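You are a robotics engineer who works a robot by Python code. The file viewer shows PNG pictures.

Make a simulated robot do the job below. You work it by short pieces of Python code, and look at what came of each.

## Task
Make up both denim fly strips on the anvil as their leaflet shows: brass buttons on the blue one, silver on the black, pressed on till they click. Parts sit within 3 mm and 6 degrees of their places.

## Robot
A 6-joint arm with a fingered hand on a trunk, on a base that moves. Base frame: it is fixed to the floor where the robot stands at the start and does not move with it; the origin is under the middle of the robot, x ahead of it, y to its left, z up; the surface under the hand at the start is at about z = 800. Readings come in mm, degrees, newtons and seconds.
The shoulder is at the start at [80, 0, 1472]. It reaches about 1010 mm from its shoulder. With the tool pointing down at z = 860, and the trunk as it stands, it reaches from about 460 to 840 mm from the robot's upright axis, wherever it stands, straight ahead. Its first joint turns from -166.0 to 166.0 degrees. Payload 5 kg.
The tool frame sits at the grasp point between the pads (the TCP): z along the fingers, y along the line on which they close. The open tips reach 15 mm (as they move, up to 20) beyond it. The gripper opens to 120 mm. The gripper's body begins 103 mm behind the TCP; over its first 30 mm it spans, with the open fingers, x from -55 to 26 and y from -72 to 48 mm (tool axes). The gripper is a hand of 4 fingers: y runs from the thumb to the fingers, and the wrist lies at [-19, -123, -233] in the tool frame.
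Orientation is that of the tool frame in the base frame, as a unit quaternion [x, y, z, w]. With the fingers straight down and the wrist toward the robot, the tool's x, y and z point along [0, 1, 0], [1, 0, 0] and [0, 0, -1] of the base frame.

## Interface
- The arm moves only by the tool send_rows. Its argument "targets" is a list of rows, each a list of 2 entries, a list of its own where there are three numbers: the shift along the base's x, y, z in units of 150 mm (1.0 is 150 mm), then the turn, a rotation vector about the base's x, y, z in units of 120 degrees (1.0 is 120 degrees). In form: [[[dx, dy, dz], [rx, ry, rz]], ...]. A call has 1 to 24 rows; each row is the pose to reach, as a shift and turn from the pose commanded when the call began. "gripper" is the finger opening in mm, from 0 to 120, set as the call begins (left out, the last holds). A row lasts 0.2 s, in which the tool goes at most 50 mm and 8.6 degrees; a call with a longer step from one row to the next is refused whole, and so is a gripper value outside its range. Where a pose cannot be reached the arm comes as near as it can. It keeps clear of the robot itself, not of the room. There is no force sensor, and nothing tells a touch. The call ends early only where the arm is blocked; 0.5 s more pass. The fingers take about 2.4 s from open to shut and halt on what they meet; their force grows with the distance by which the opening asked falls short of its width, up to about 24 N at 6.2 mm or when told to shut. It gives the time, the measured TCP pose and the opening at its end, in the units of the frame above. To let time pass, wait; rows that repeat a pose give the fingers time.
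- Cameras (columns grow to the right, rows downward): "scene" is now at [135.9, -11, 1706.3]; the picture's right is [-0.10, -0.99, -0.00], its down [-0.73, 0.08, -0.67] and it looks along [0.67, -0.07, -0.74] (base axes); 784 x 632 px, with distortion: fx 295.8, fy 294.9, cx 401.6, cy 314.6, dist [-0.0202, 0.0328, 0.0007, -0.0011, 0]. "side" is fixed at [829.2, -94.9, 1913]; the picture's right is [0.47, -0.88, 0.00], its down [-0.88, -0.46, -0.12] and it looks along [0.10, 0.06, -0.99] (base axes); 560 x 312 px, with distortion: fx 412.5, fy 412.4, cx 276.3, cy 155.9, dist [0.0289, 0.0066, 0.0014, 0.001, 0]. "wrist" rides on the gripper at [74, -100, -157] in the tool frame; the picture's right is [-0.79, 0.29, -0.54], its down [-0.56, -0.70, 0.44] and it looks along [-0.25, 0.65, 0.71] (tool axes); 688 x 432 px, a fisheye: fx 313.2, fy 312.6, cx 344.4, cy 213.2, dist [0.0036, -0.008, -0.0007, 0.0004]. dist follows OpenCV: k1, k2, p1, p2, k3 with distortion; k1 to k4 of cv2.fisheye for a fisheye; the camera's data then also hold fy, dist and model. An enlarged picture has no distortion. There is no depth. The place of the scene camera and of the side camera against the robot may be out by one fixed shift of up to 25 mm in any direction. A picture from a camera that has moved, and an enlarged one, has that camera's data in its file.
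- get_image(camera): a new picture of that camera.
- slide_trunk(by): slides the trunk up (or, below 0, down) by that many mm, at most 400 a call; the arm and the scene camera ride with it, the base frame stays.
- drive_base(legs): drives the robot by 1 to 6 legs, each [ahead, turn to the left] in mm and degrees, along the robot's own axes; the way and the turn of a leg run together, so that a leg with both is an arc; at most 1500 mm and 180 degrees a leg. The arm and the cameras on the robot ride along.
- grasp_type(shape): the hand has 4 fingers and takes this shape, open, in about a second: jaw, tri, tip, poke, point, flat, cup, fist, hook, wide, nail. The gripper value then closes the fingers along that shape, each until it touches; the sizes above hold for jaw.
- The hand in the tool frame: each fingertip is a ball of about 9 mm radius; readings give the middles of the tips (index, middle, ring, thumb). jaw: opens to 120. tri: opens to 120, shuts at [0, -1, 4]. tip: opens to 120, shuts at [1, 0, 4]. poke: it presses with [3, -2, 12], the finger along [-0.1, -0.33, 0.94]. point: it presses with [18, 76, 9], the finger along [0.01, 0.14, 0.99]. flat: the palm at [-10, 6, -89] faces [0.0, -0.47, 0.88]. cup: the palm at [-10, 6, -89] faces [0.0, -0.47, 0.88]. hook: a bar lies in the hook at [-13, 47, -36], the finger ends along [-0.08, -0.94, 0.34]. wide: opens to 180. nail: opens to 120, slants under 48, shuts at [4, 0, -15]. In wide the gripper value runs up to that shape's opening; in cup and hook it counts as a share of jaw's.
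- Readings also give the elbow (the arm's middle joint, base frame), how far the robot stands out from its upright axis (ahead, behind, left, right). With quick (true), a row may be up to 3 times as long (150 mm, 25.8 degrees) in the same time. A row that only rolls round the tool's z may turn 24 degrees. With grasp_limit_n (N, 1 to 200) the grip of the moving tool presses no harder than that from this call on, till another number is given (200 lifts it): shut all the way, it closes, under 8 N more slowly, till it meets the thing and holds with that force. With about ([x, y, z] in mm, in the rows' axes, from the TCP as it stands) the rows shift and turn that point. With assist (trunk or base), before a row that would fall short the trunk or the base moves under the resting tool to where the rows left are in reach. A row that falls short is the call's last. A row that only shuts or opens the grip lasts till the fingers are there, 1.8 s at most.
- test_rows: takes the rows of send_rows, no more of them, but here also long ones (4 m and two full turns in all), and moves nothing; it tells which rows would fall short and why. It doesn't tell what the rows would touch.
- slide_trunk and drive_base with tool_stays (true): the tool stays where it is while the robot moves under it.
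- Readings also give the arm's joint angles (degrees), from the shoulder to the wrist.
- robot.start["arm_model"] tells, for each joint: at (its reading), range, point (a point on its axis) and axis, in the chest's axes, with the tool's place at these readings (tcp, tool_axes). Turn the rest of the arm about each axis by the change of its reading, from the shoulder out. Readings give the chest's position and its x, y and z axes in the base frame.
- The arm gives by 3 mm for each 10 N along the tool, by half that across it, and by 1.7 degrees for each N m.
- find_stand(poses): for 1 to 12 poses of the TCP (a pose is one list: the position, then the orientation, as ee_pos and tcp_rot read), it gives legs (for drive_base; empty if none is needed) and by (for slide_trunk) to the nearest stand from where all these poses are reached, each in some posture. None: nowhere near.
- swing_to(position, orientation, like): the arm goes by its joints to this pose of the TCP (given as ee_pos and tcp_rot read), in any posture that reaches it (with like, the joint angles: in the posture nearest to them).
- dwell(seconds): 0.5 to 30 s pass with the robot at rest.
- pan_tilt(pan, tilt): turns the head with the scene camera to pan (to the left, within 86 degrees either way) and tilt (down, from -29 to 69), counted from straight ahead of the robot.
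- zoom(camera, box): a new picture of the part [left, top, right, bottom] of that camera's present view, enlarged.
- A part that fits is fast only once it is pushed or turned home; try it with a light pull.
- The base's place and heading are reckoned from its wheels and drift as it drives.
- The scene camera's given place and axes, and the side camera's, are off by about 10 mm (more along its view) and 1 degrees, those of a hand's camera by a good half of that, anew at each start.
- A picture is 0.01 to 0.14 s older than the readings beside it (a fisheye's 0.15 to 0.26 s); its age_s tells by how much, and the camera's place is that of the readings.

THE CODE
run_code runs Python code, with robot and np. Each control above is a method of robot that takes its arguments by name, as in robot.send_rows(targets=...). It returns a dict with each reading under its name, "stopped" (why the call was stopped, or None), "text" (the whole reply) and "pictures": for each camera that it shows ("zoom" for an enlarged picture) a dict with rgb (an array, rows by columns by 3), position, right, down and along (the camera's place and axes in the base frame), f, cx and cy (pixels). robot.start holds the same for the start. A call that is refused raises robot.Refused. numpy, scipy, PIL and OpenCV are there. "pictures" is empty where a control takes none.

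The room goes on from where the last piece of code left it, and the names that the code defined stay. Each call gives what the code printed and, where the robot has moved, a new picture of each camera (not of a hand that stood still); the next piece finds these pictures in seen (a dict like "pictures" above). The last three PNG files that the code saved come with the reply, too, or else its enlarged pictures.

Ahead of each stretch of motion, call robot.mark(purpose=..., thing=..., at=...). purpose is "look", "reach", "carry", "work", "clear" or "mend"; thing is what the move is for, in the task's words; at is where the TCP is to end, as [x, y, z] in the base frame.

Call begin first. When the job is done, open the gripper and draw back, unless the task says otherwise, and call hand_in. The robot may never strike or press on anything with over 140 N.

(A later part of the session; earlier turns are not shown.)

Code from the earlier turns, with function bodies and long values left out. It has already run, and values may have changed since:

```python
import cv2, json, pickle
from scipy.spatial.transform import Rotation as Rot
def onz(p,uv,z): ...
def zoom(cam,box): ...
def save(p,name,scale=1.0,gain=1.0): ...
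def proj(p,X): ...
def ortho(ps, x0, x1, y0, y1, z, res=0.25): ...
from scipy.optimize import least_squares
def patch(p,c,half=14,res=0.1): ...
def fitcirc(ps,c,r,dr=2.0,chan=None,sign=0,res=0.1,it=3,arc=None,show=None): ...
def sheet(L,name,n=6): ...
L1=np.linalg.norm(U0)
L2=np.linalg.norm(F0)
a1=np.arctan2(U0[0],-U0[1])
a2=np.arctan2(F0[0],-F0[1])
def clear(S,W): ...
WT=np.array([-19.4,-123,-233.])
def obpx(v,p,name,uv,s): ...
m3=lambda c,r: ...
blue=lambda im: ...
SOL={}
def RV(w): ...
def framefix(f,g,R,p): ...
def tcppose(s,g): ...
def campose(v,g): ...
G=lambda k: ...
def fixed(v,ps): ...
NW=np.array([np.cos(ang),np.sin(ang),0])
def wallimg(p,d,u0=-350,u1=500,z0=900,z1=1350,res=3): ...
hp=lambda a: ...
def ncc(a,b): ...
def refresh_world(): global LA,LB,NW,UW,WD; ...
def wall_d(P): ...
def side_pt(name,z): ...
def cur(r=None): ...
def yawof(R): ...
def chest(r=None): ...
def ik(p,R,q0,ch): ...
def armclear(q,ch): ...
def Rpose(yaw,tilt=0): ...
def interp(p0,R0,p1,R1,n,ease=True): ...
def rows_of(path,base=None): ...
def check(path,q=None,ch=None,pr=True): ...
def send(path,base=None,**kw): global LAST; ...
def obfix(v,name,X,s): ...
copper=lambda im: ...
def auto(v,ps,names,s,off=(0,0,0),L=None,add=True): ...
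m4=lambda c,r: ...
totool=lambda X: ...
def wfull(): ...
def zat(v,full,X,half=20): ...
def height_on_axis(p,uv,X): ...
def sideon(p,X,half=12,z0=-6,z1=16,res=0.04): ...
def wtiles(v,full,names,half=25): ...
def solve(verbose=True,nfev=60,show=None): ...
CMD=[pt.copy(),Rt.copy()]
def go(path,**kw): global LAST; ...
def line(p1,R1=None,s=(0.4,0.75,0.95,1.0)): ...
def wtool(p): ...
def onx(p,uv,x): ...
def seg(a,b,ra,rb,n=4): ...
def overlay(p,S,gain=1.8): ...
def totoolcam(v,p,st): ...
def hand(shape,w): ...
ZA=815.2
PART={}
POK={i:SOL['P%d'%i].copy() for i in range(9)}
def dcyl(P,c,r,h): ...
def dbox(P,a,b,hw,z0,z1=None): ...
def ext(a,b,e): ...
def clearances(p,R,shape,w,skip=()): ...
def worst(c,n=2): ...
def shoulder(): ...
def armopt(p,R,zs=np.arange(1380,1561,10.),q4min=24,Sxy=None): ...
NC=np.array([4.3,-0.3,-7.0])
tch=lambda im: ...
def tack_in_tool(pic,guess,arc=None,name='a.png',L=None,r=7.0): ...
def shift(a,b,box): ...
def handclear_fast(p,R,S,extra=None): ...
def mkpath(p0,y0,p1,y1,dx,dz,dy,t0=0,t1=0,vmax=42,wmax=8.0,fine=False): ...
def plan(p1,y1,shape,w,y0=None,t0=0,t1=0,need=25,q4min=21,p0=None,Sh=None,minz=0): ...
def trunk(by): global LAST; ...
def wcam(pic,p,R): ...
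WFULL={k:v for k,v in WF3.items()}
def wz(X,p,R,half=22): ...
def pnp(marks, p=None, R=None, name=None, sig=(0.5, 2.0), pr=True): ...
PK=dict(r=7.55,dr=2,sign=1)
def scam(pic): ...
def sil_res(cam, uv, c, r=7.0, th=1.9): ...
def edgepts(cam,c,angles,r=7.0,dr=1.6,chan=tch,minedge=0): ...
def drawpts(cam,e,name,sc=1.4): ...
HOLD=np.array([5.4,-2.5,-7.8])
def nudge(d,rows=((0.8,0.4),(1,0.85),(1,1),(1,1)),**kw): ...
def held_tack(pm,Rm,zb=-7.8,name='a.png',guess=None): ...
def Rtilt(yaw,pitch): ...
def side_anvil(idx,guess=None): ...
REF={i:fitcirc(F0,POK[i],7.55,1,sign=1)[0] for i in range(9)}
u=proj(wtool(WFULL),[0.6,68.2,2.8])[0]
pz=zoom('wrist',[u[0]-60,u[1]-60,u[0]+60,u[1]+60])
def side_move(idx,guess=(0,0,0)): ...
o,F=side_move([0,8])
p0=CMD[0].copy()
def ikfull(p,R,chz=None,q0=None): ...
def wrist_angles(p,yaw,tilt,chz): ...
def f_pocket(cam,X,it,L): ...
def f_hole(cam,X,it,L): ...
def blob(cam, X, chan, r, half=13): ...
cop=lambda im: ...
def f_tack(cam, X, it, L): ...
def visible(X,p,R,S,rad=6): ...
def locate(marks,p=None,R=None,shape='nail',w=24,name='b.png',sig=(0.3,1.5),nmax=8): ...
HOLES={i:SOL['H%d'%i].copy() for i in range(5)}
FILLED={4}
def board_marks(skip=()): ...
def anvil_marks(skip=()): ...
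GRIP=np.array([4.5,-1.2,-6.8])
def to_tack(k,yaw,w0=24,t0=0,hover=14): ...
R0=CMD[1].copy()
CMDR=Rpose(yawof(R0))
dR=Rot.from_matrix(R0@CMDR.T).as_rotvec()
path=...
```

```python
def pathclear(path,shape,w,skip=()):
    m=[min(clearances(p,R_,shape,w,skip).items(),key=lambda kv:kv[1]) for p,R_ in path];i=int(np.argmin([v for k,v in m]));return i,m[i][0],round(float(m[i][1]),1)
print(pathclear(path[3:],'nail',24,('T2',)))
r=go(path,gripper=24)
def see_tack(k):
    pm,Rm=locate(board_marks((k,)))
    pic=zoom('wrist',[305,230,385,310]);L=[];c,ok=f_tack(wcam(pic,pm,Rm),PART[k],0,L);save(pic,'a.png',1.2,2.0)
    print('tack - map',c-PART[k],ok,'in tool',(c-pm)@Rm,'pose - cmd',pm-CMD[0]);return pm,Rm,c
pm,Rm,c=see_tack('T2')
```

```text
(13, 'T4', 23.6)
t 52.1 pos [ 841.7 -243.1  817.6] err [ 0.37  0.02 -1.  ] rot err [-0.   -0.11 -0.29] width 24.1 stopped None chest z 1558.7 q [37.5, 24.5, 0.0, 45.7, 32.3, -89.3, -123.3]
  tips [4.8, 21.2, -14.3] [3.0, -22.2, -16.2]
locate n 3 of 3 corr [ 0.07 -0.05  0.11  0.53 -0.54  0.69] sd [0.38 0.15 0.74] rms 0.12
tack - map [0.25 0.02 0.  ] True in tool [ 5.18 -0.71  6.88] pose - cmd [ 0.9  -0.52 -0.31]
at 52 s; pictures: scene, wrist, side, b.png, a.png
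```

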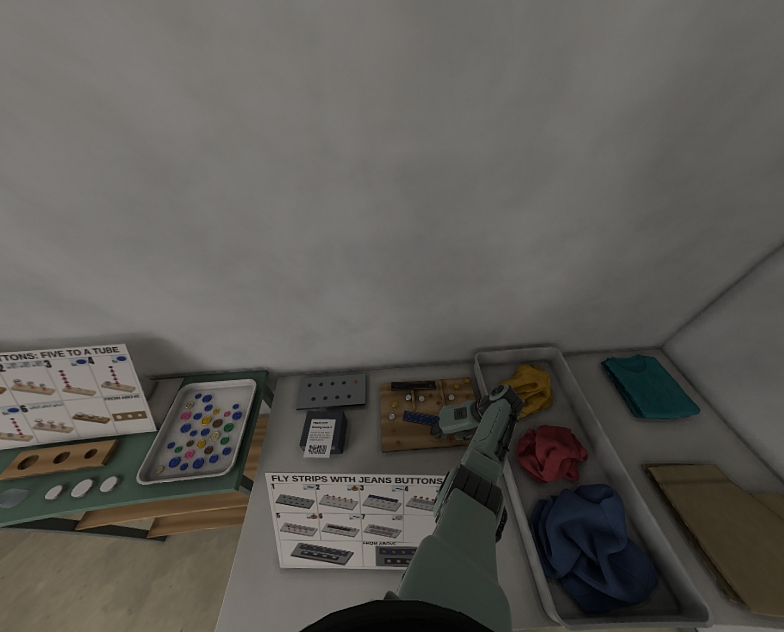

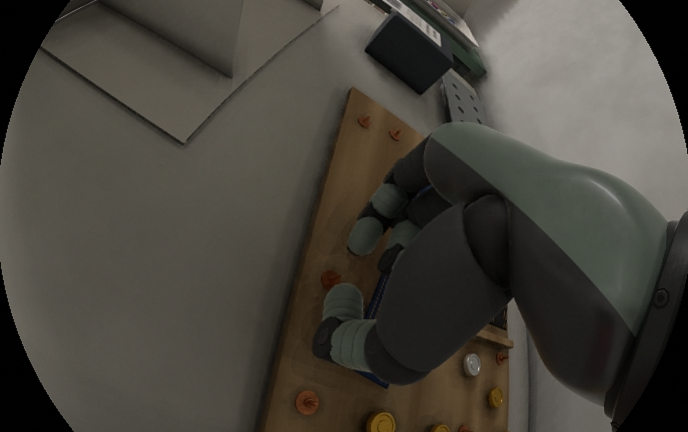

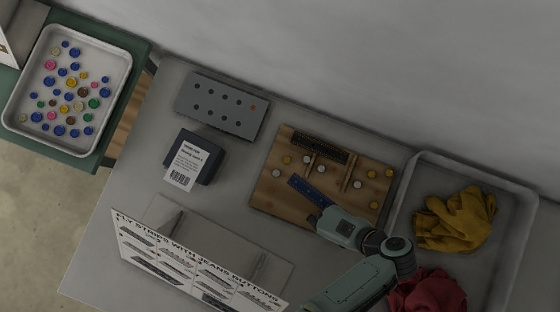

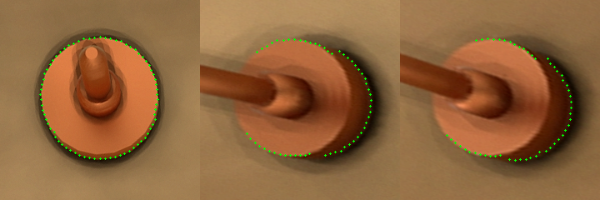

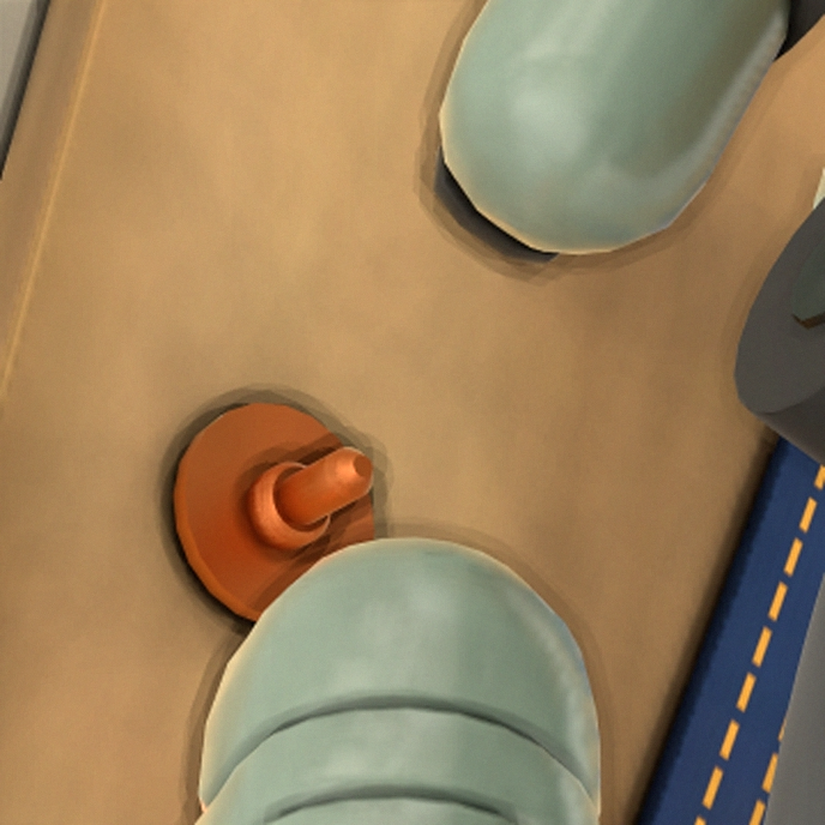

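```python
def grab(c,pm,Rm,grip=None,press=1.4,lim=5,lift=(4,10,18,26),what='tack'):
    grip=GRIP if grip is None else grip
    CMD[0],CMD[1]=pm.copy(),Rm.copy();d=(c-Rm@grip)-pm-[0,0,press]
    nudge(d,rows=((0.8,0.35),(1,0.7),(1,0.92),(1,1)))
    go([(CMD[0],CMD[1])],gripper=0,grasp_limit_n=lim)
    robot.mark(purpose='carry',thing=what+' to its place on the anvil',at=POK[2].tolist())
    go([(CMD[0]+[0,0,d_],CMD[1]) for d_ in lift])
    pic=zoom('wrist',[305,230,385,310]);save(pic,'a.png',1.2,2.0);return pic
pic=grab(c,pm,Rm);PART.pop('T2')
held_tack(*cur(),name='b.png')
```

```text
t 53.1 pos [ 840.9 -242.   804.5] err [-0.71  1.11  1.29] rot err [-0.07  0.17 -0.11] width 24.1 stopped None chest z 1558.8 q [37.4, 25.9, 0.0, 40.5, 32.4, -86.2, -125.1]
  tips [4.8, 21.2, -14.3] [3.0, -22.2, -16.2]
t 54.8 pos [ 841.3 -241.9  804.7] err [-0.31  1.21  1.49] rot err [-0.07  0.05 -0.11] width 4.7 stopped None chest z 1558.8 q [37.4, 25.9, 0.0, 40.5, 32.4, -86.1, -125.1]
  tips [5.0, 10.0, -13.9] [3.0, -16.0, -15.9]
t 56.2 pos [ 840.5 -242.1  830.7] err [-1.11  1.01  1.49] rot err [-0.19  0.05 -0.11] width 4.5 stopped None chest z 1558.7 q [37.5, 23.1, 0.0, 50.1, 32.3, -91.8, -121.6]
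  tips [5.1, 10.2, -13.9] [3.0, -16.0, -15.9]
held tack in tool [ 4.03 -3.06 -7.8 ] n 17 res 0.07
at 56 s; pictures: scene, wrist, side, a.png, b.png
```

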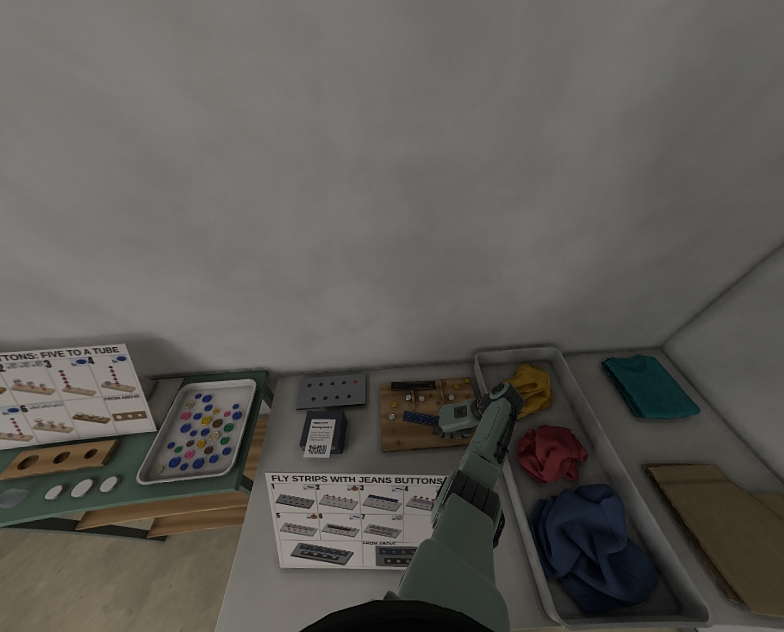

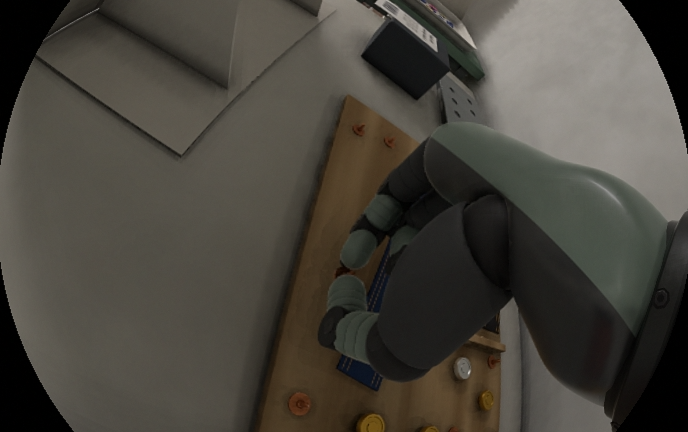

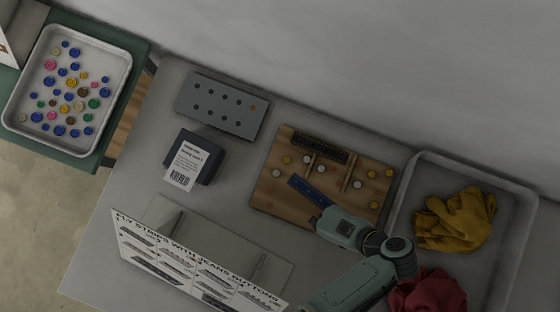

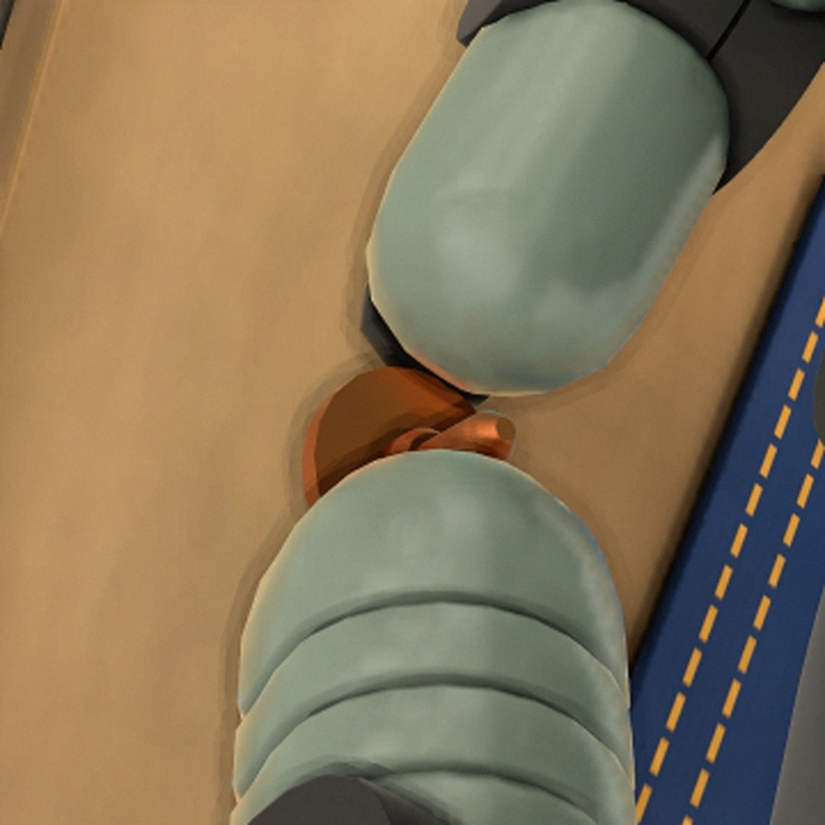

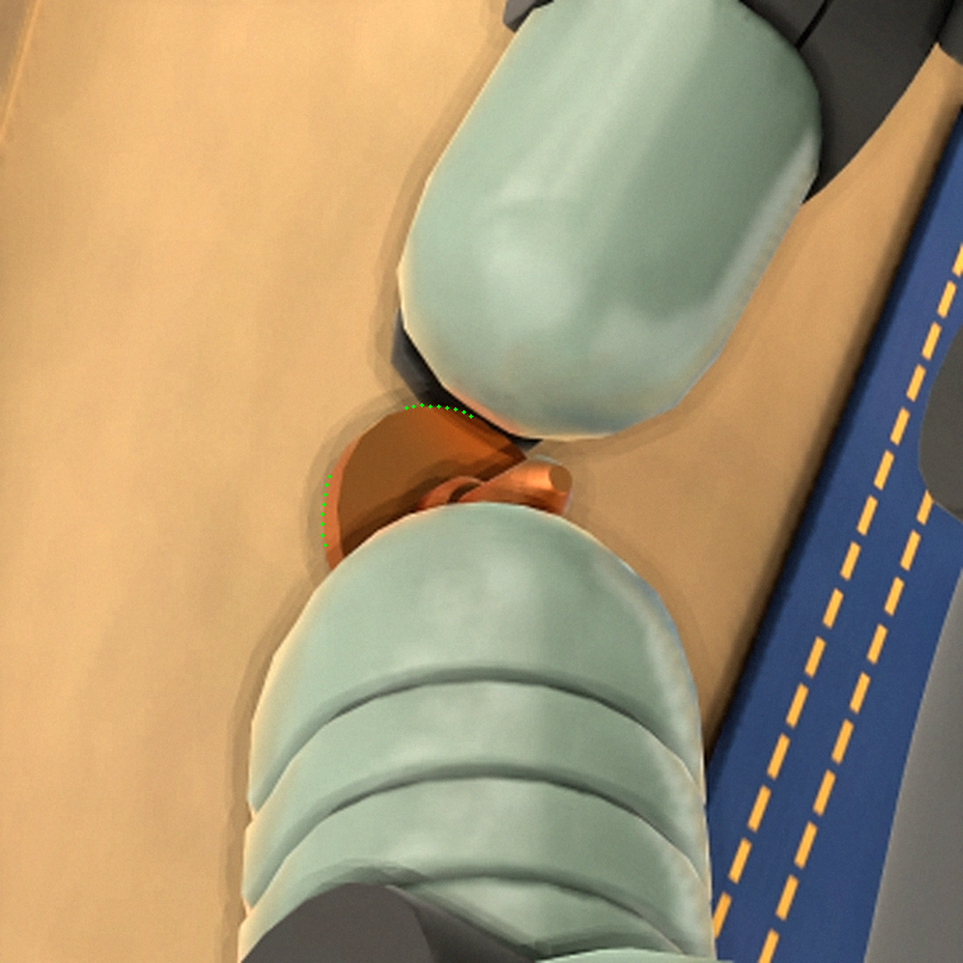

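```python
def trunk_for(p,R,q4=27.5):
    S=shoulder();W=p+R@WT;r=np.hypot(*(W-S)[:2]);b=np.radians(q4)-a1+a2;D=np.sqrt(L1**2+L2**2+2*L1*L2*np.cos(b))
    return min(1558.5,W[2]+np.sqrt(D*D-r*r))
TZNOW=[1558.5]
def set_trunk(z):
    d=round(z-TZNOW[0],1)
    if abs(d)>=3: trunk(d);TZNOW[0]+=d
def to_pocket(i,yaw,hold,hover=11,shape='nail',w=6,what='tack',dzp=0,q4=27.5):
    R=Rpose(yaw);final=POK[i]+[0,0,dzp]-R@hold;zt=trunk_for(final,R,q4);drop=max(TZNOW[0]-zt,0);drop=0 if drop<8 else drop
    robot.mark(purpose='carry',thing=what+' to its place on the anvil',at=final.tolist())
    print('final',worst(clearances(final,R,shape,w+10)),'arm',clear(np.array([*shoulder()[:2],TZNOW[0]-drop]),final+R@WT)[:2],'drop',drop)
    path=plan(final+[0,0,hover+drop]-1.5*NW,yaw,shape,w,minz=30)
    if not drop: path.append(path[-1])
    print(len(path),check(path,pr=False)[0],pathclear(path,shape,w))
    assert len(path)<=24
    go(path)
    if drop: set_trunk(TZNOW[0]-drop)
def see_held(i,zb=-7.5,name='a.png',guess=None):
    global HOLD
    pm,Rm=locate(anvil_marks((i,)),w=6);c=held_tack(pm,Rm,zb,name,guess);HOLD=(c-pm)@Rm
    print('tcp',pm,'tack - pocket',c-POK[i],'pose - cmd',pm-CMD[0]);CMD[0],CMD[1]=pm.copy(),Rm.copy();return pm,Rm,c
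HOLD=np.array([3.9,-2.9,-7.5])
to_pocket(3,-25,HOLD)
pm,Rm,c=see_held(3)
```

```text
final wall 3 box 74 arm (array(40.26), np.float64(27.500000000000117)) drop 37.593328193602474
plan (dx,dz,dyaw) (40, 75, 45) short by 0 arm 24 hand 17 q4 35
22 23.41838747574576 (19, 'wall', 6.6)
t 61.0 pos [1025.2  132.3  859.2] err [-0.2   1.94  2.86] rot err [ 0.38 -0.17  0.09] width 4.4 stopped None chest z 1558.7 q [-21.6, 33.8, 0.0, 36.7, -37.4, -53.1, 73.0]
  tips [5.1, 10.2, -13.9] [3.0, -16.0, -15.9]
trunk -37.6 pos [1024.8, 131.8, 819.3] err [-0.6   1.44  0.56] chest z 1521.2 q [-21.6, 33.9, 0.0, 36.3, -37.5, -52.9, 73.1] None
locate n 6 of 6 corr [ 0.02  0.03  0.15  0.18 -1.07  0.67] sd [0.11 0.08 0.33] rms 0.1
held tack in tool [ 4.11 -2.95 -7.5 ] n 30 res 0.07
tcp [1024.98  130.73  819.97] tack - pocket [-1.88  0.36 12.24] pose - cmd [-0.42  0.37  1.22]
at 62 s; pictures: scene, wrist, side, b.png, a.png
```

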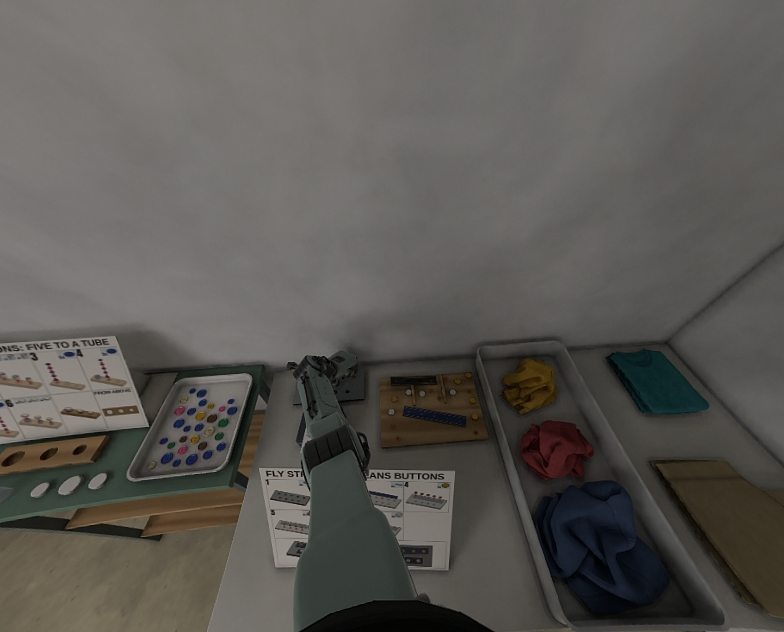

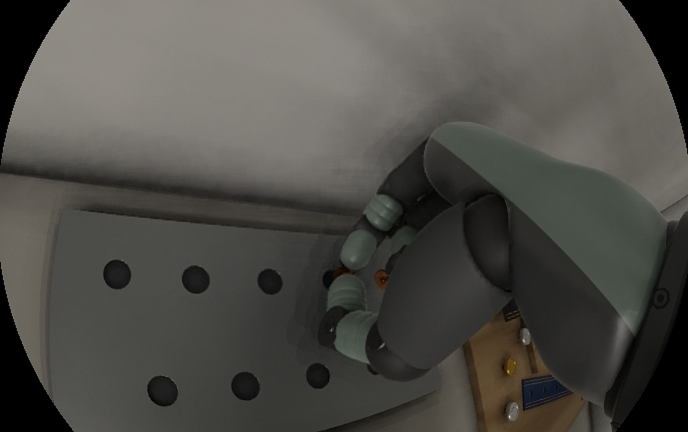

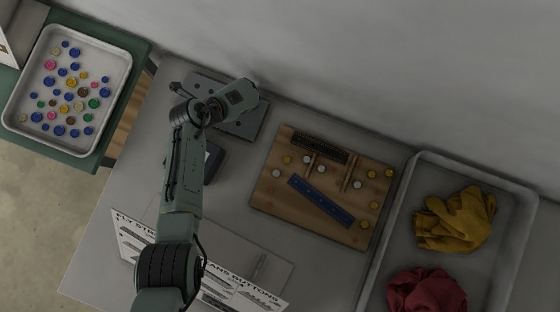

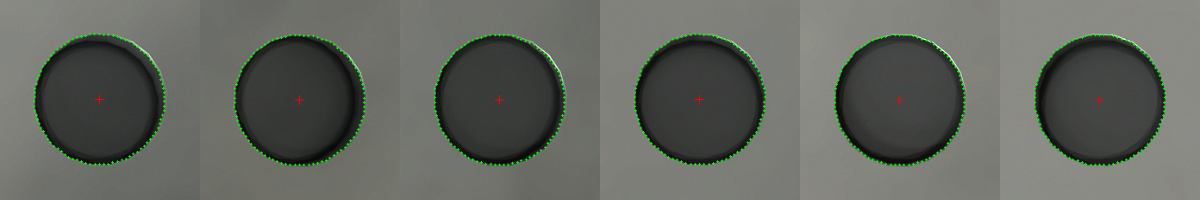

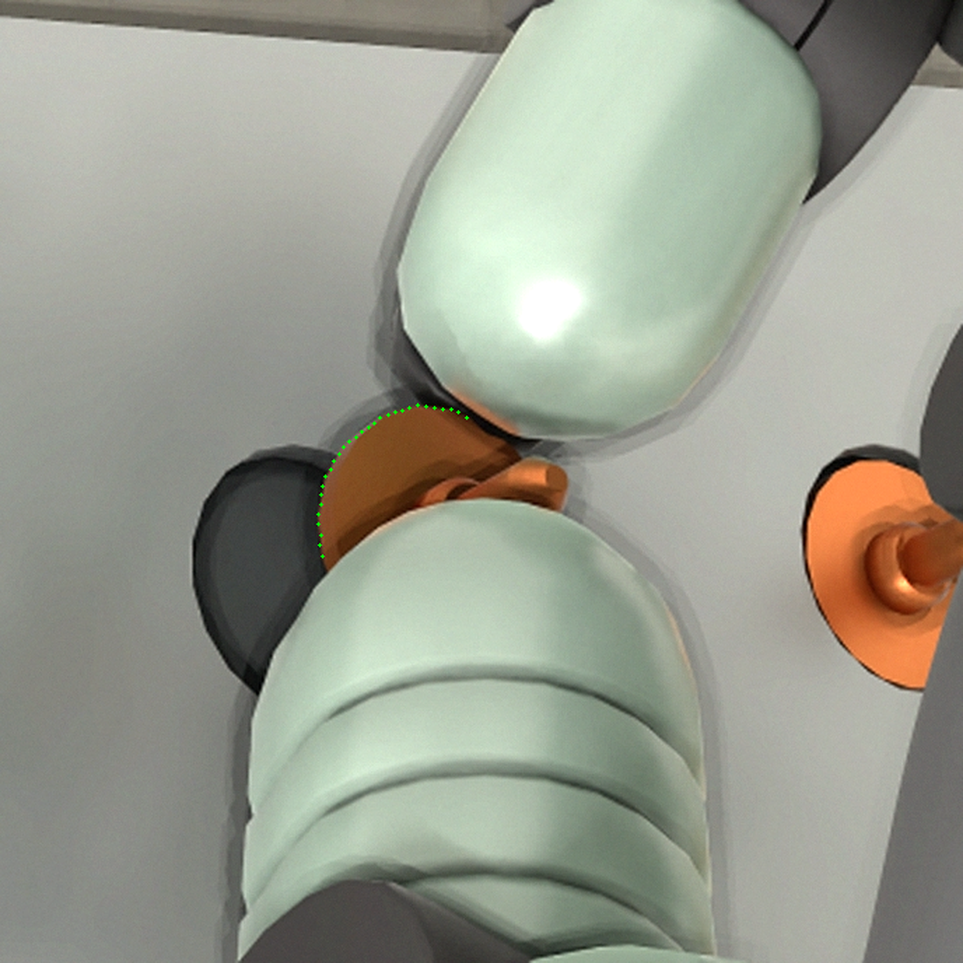

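```python
def lower(i,c,ztcp,rows=((0.8,0.4),(1,0.8),(1,0.97),(1,1),(1,1))):
    d=POK[i]-c;d[2]=ztcp-CMD[0][2];nudge(d,rows=rows)
def scene_at(X,name='c.png',half=20):
    SF=robot.get_image(camera='scene')['pictures']['scene'];u=proj(scam(SF),X)[0]
    H=zoom('scene',[u[0]-half,u[1]-half*.8,u[0]+half,u[1]+half*.8]);v=proj(scam(H),X)[0].astype(int)
    save(H['rgb'][max(v[1]-90,0):v[1]+90,max(v[0]-90,0):v[0]+90],name,4,2.2);return H
lower(3,c,ZA-6.1)
pm,Rm,c=see_held(3);HS=scene_at(POK[3])
```

```text
t 63.3 pos [1028.2  131.   810.1] err [1.34 0.63 1.  ] rot err [-0.02 -0.03 -0.15] width 4.4 stopped None chest z 1521.2 q [-21.4, 36.5, 0.0, 29.3, -39.7, -49.3, 76.4]
  tips [5.1, 10.2, -13.9] [2.2, -16.2, -15.6]
locate n 6 of 6 corr [ 0.02 -0.    0.19 -1.78 -1.14 -0.51] sd [0.11 0.08 0.33] rms 0.09
held tack in tool [ 3.54 -3.36 -7.5 ] n 30 res 0.04
tcp [1026.42  129.86  809.59] tack - pocket [-1.06 -0.86  1.86] pose - cmd [-0.44 -0.51  0.49]
at 63 s; pictures: scene, wrist, side, b.png, a.png, c.png
```

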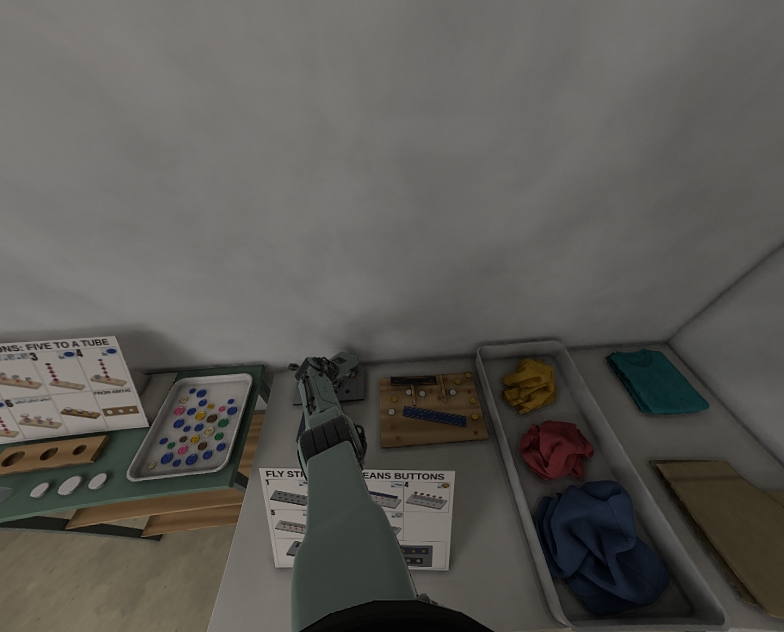

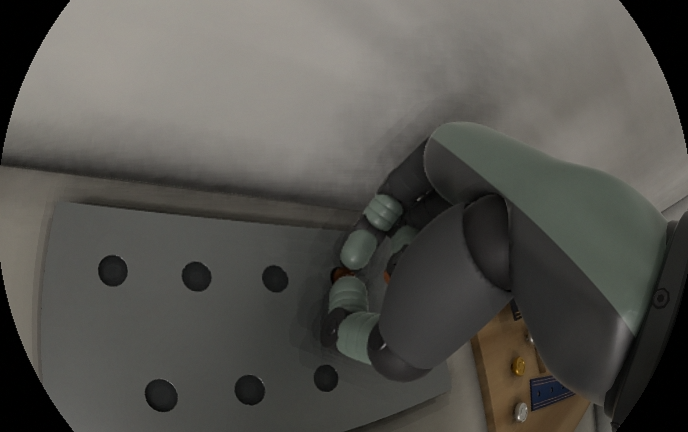

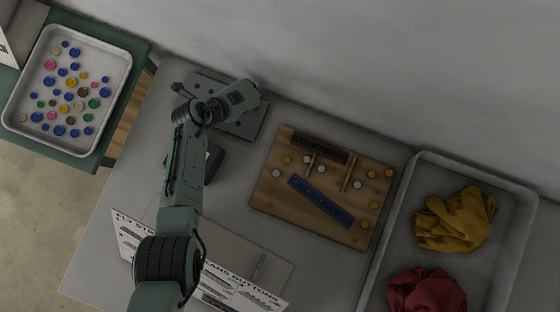

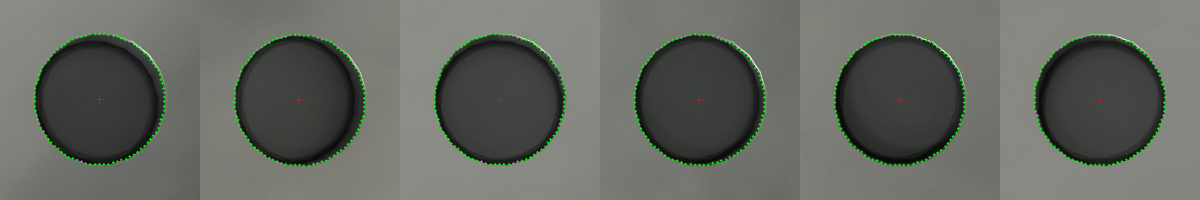

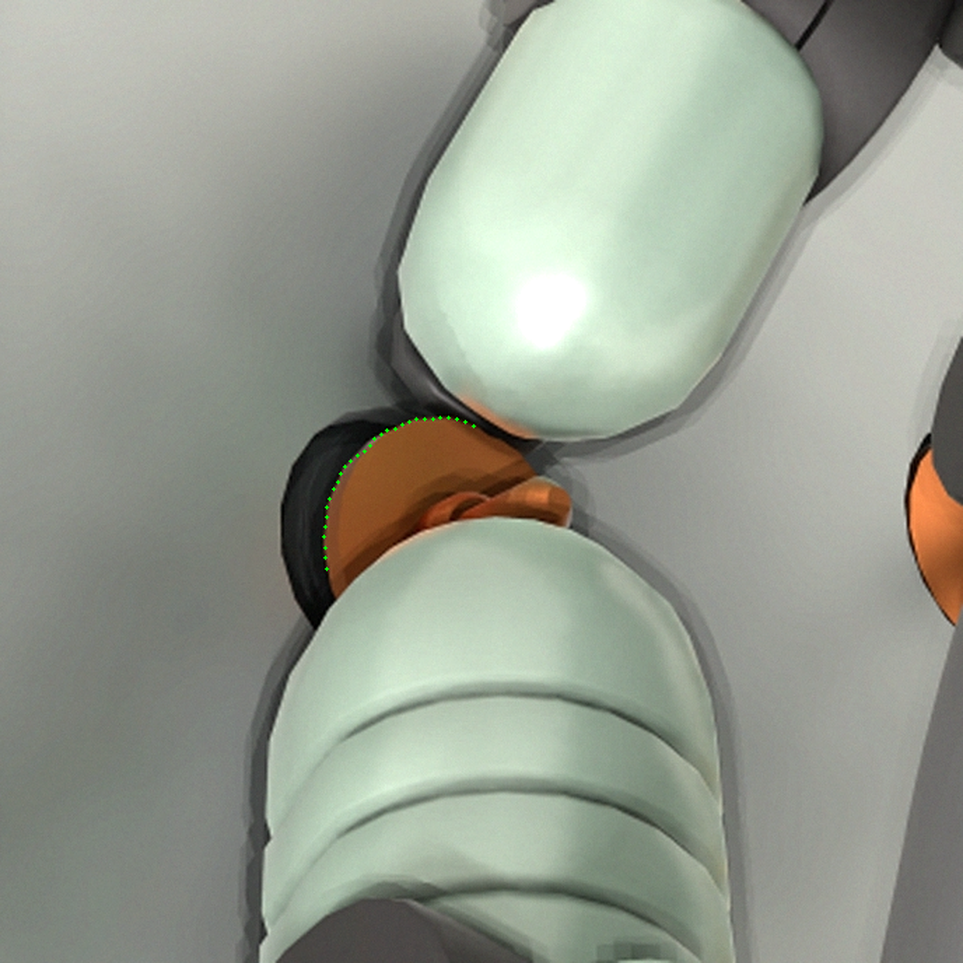

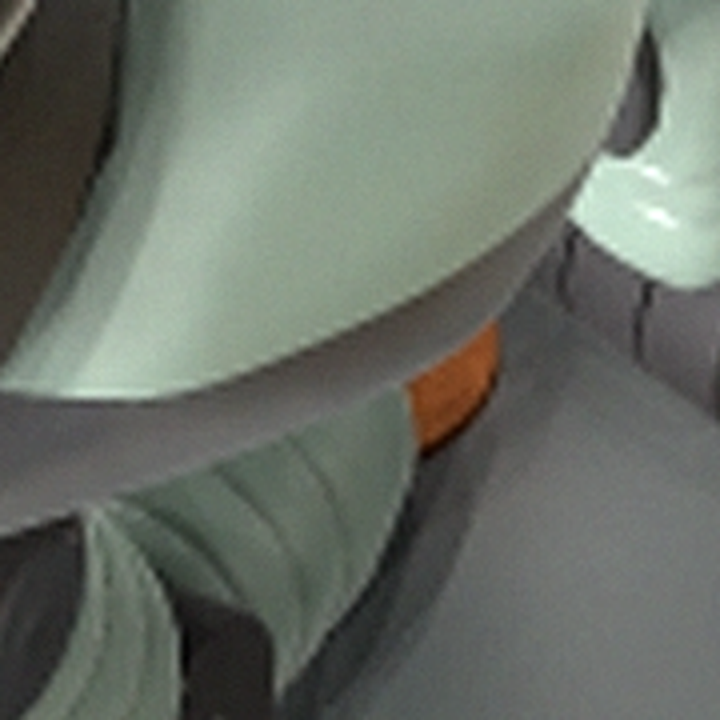

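```python
def scene_reg(H,ref):
    s=scam(H);d=[]
    for i in ref:
        c,rr,e=fitcirc([s],POK[i],**PK);c,rr,e=fitcirc([s],c,7.55,0.8,sign=1)
        if abs(rr-7.55)<0.2 and e<0.15: d.append(POK[i]-c)
    print('scene reg',np.array(d));s['position']=s['position']+np.mean(d,0);return s
def twoview(i,pm,Rm,c,H,ref,ang=np.arange(200,275,4.)):
    s=scene_reg(H,ref);w=wcam(zoom('wrist',[320,245,375,300]),pm,Rm)
    ew=edgepts(w,c+[0,0,0.9],yawof(Rm)+90-np.arange(-35,85,4.),r=7.2,dr=1.0,minedge=10)
    es=edgepts(s,c+[0,0,0.0],ang,r=7.0,dr=2.2,chan=cop,minedge=15);print('n',len(ew),len(es))
    f=least_squares(lambda c:np.r_[sil_res(w,ew,c),sil_res(s,es,c)],c,loss='cauchy',f_scale=0.15);print('bottom centre - pocket',f.x-POK[i],'in tool',(f.x-pm)@Rm,np.abs(f.fun).mean())
    v=proj(s,POK[i])[0].astype(int)-45;im=np.clip(s['rgb']*2.2,0,255).astype(np.uint8)[v[1]:v[1]+90,v[0]:v[0]+90];im=cv2.resize(im,None,fx=9,fy=9,interpolation=cv2.INTER_CUBIC)
    for q in es: cv2.circle(im,(int((q[0]-v[0]+.5)*9),int((q[1]-v[1]+.5)*9)),3,(0,255,0),-1)
    for a in np.radians(np.arange(0,360,8)):
        q=proj(s,POK[i]+[7.55*np.cos(a),7.55*np.sin(a),0])[0];cv2.circle(im,(int((q[0]-v[0]+.5)*9),int((q[1]-v[1]+.5)*9)),2,(255,255,0),-1)
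    save(im,'c.png');return f.x
c2=twoview(3,pm,Rm,c,HS,[8])
```

```text
scene reg [[0.29 0.24 0.  ]]
n 30 15
bottom centre - pocket [-0.87 -1.15  1.41] in tool [ 3.36 -3.07 -7.05] 0.05300653168554208
at 63 s; pictures: c.png
```

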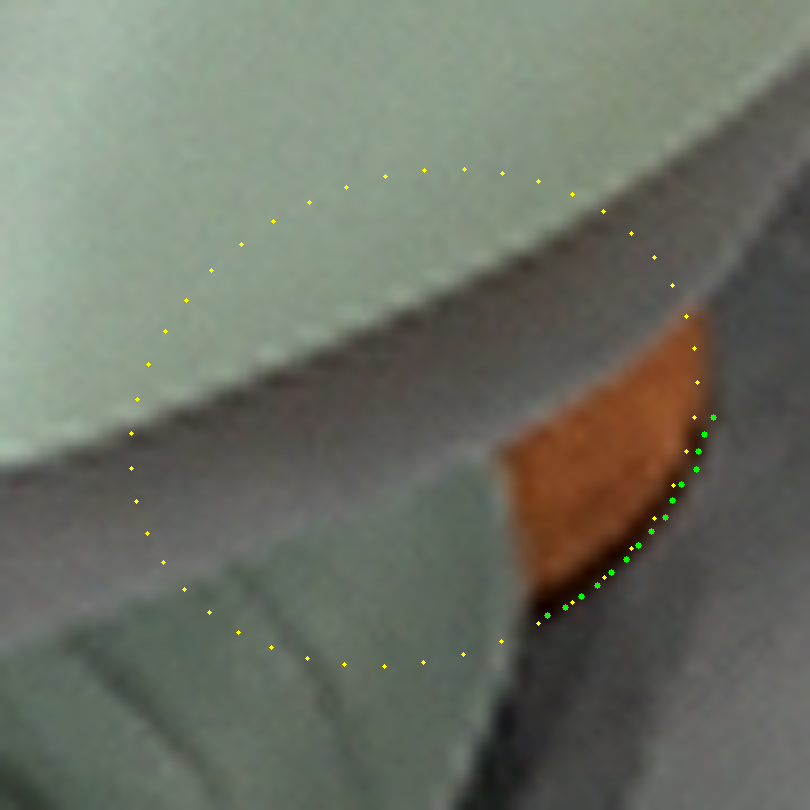

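```python
nudge([0.85,1.15,-1.3],rows=((1,0.4),(1,1),(1,1)))
pm,Rm,c=see_held(3,zb=-7.05);HS=scene_at(POK[3])
c2=twoview(3,pm,Rm,c,HS,[8])
```

```text
t 64.1 pos [1026.6  131.7  809.1] err [-0.67  0.69  0.81] rot err [ 0.2  -0.13 -0.19] width 4.4 stopped None chest z 1521.2 q [-21.5, 37.0, 0.0, 28.2, -40.0, -48.9, 77.0]
  tips [5.1, 10.2, -13.9] [2.2, -16.2, -15.6]
locate n 6 of 6 corr [-0.13  0.06  0.19  0.64 -0.77 -0.64] sd [0.11 0.08 0.34] rms 0.13
held tack in tool [ 3.34 -3.07 -7.05] n 30 res 0.04
tcp [1027.24  130.93  808.46] tack - pocket [-0.07 -0.09  0.29] pose - cmd [-0.03 -0.08  0.17]
scene reg [[0.18 0.27 0.  ]]
n 30 17
bottom centre - pocket [-0.03 -0.18  0.14] in tool [ 3.28 -3.   -6.9 ] 0.050805104270787424
at 64 s; pictures: scene, wrist, side, b.png, a.png, c.png
```

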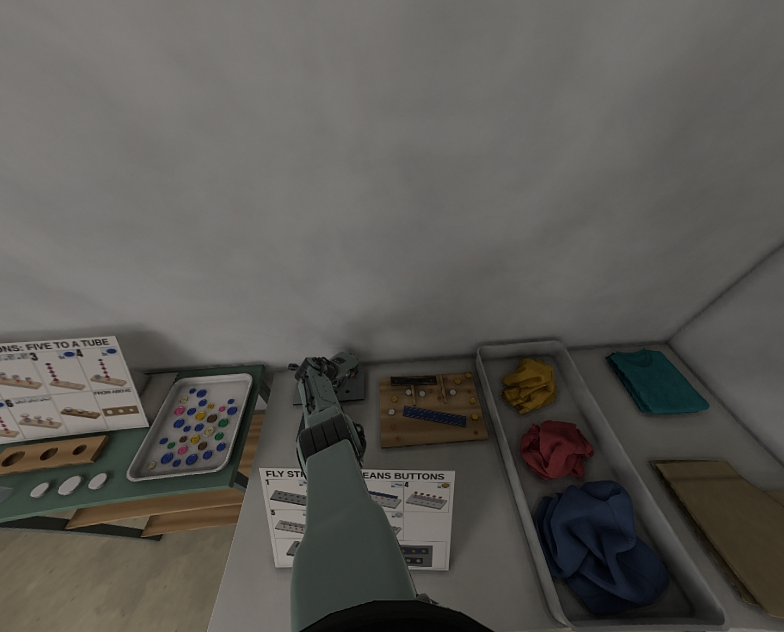

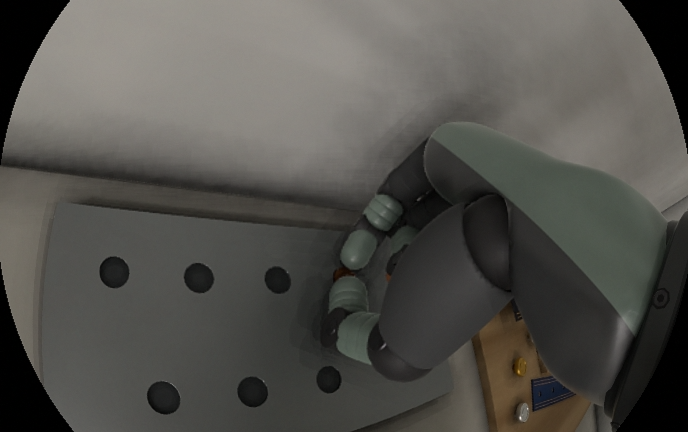

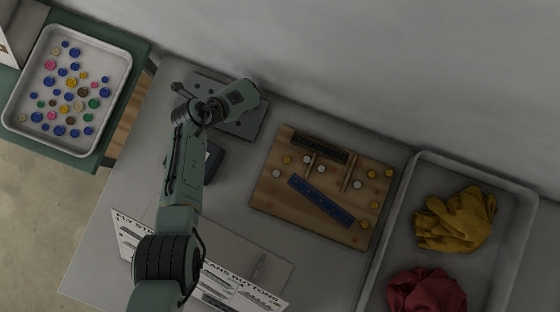

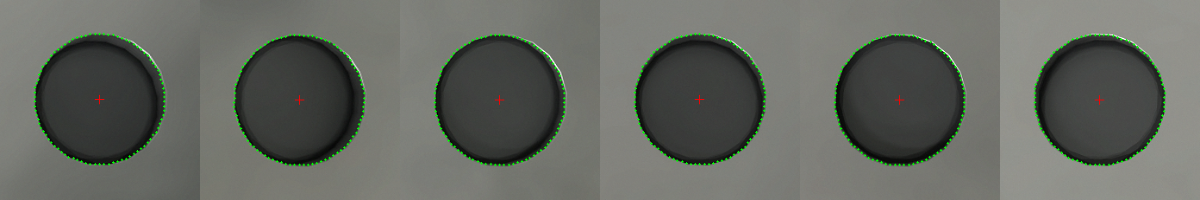

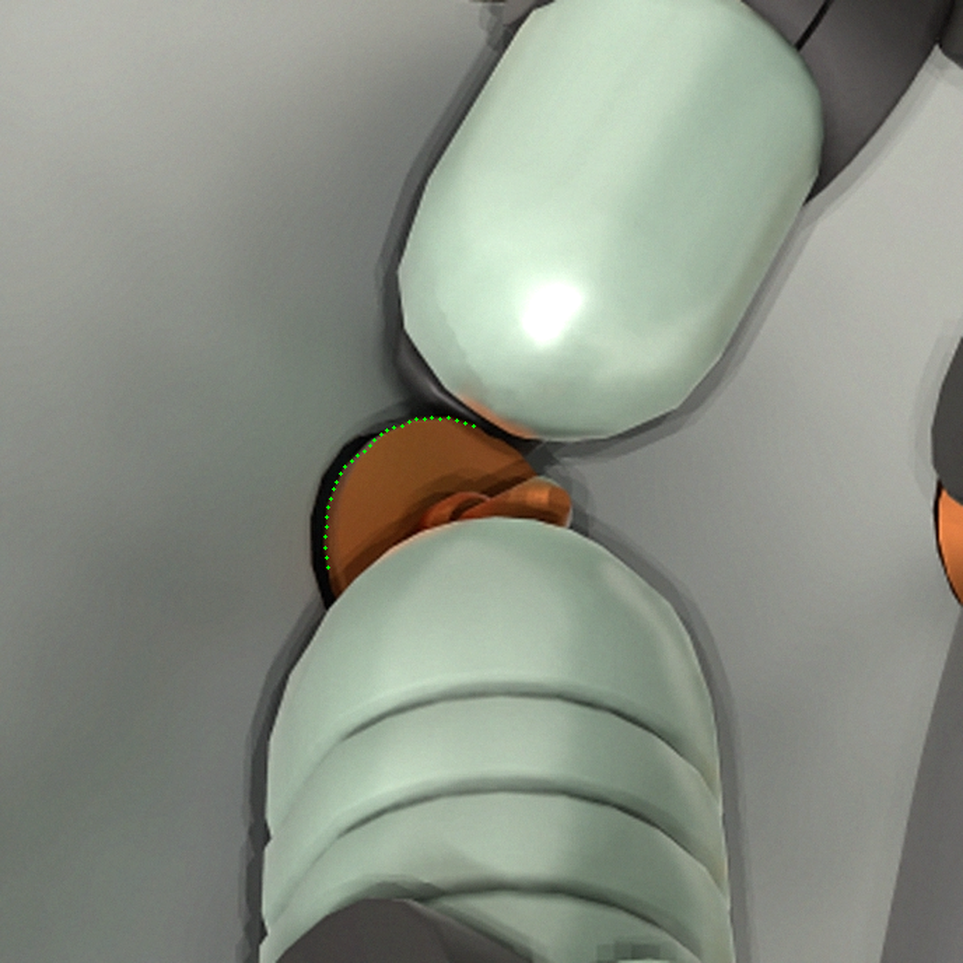

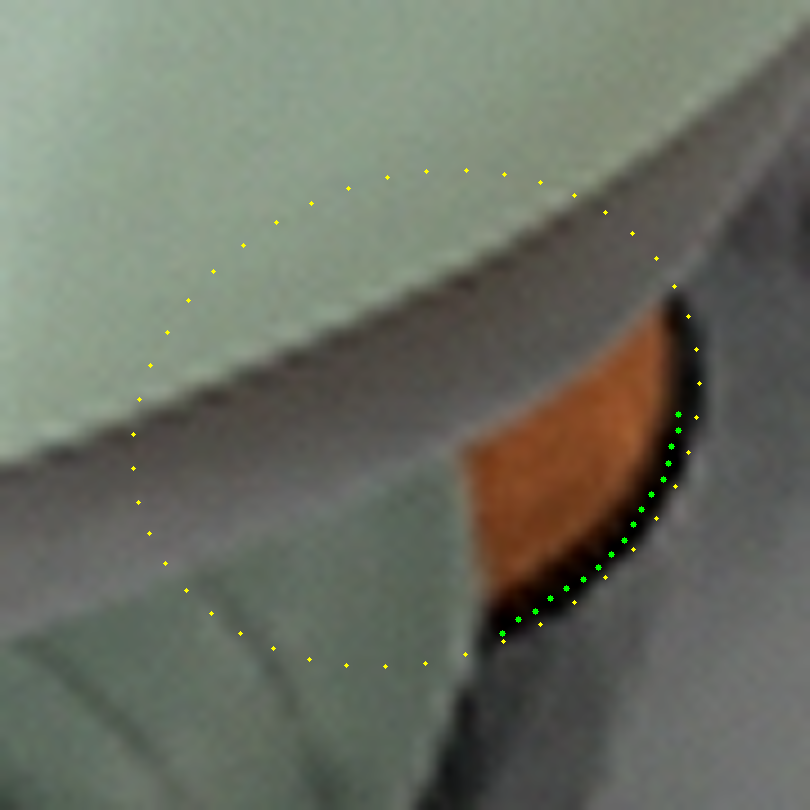

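```python
def release(i,w=13,what='tack'):
    robot.mark(purpose='clear',thing=what+' in its place',at=(CMD[0]+[0,0,30]).tolist())
    go([(CMD[0],CMD[1])]*2,gripper=w)
def seated(i,name='a.png'):
    pm,Rm=locate(anvil_marks((i,)),w=13,name=None);pic=wz(POK[i]+[0,0,4],pm,Rm,22);save(pic,name,1.2,2.0);return pm,Rm,pic
release(3)
save(zoom('wrist',[320,245,375,300]),'a.png',1.2,2.2)
```

```text
t 65.4 pos [1026.9  131.8  809.1] err [-0.34  0.87  0.64] rot err [ 0.13 -0.06 -0.1 ] width 14.1 stopped None chest z 1521.2 q [-21.5, 37.0, 0.0, 28.2, -40.0, -48.9, 77.0]
  tips [4.0, 15.6, -14.1] [1.4, -17.9, -16.6]
at 65 s; pictures: scene, wrist, side, a.png
```

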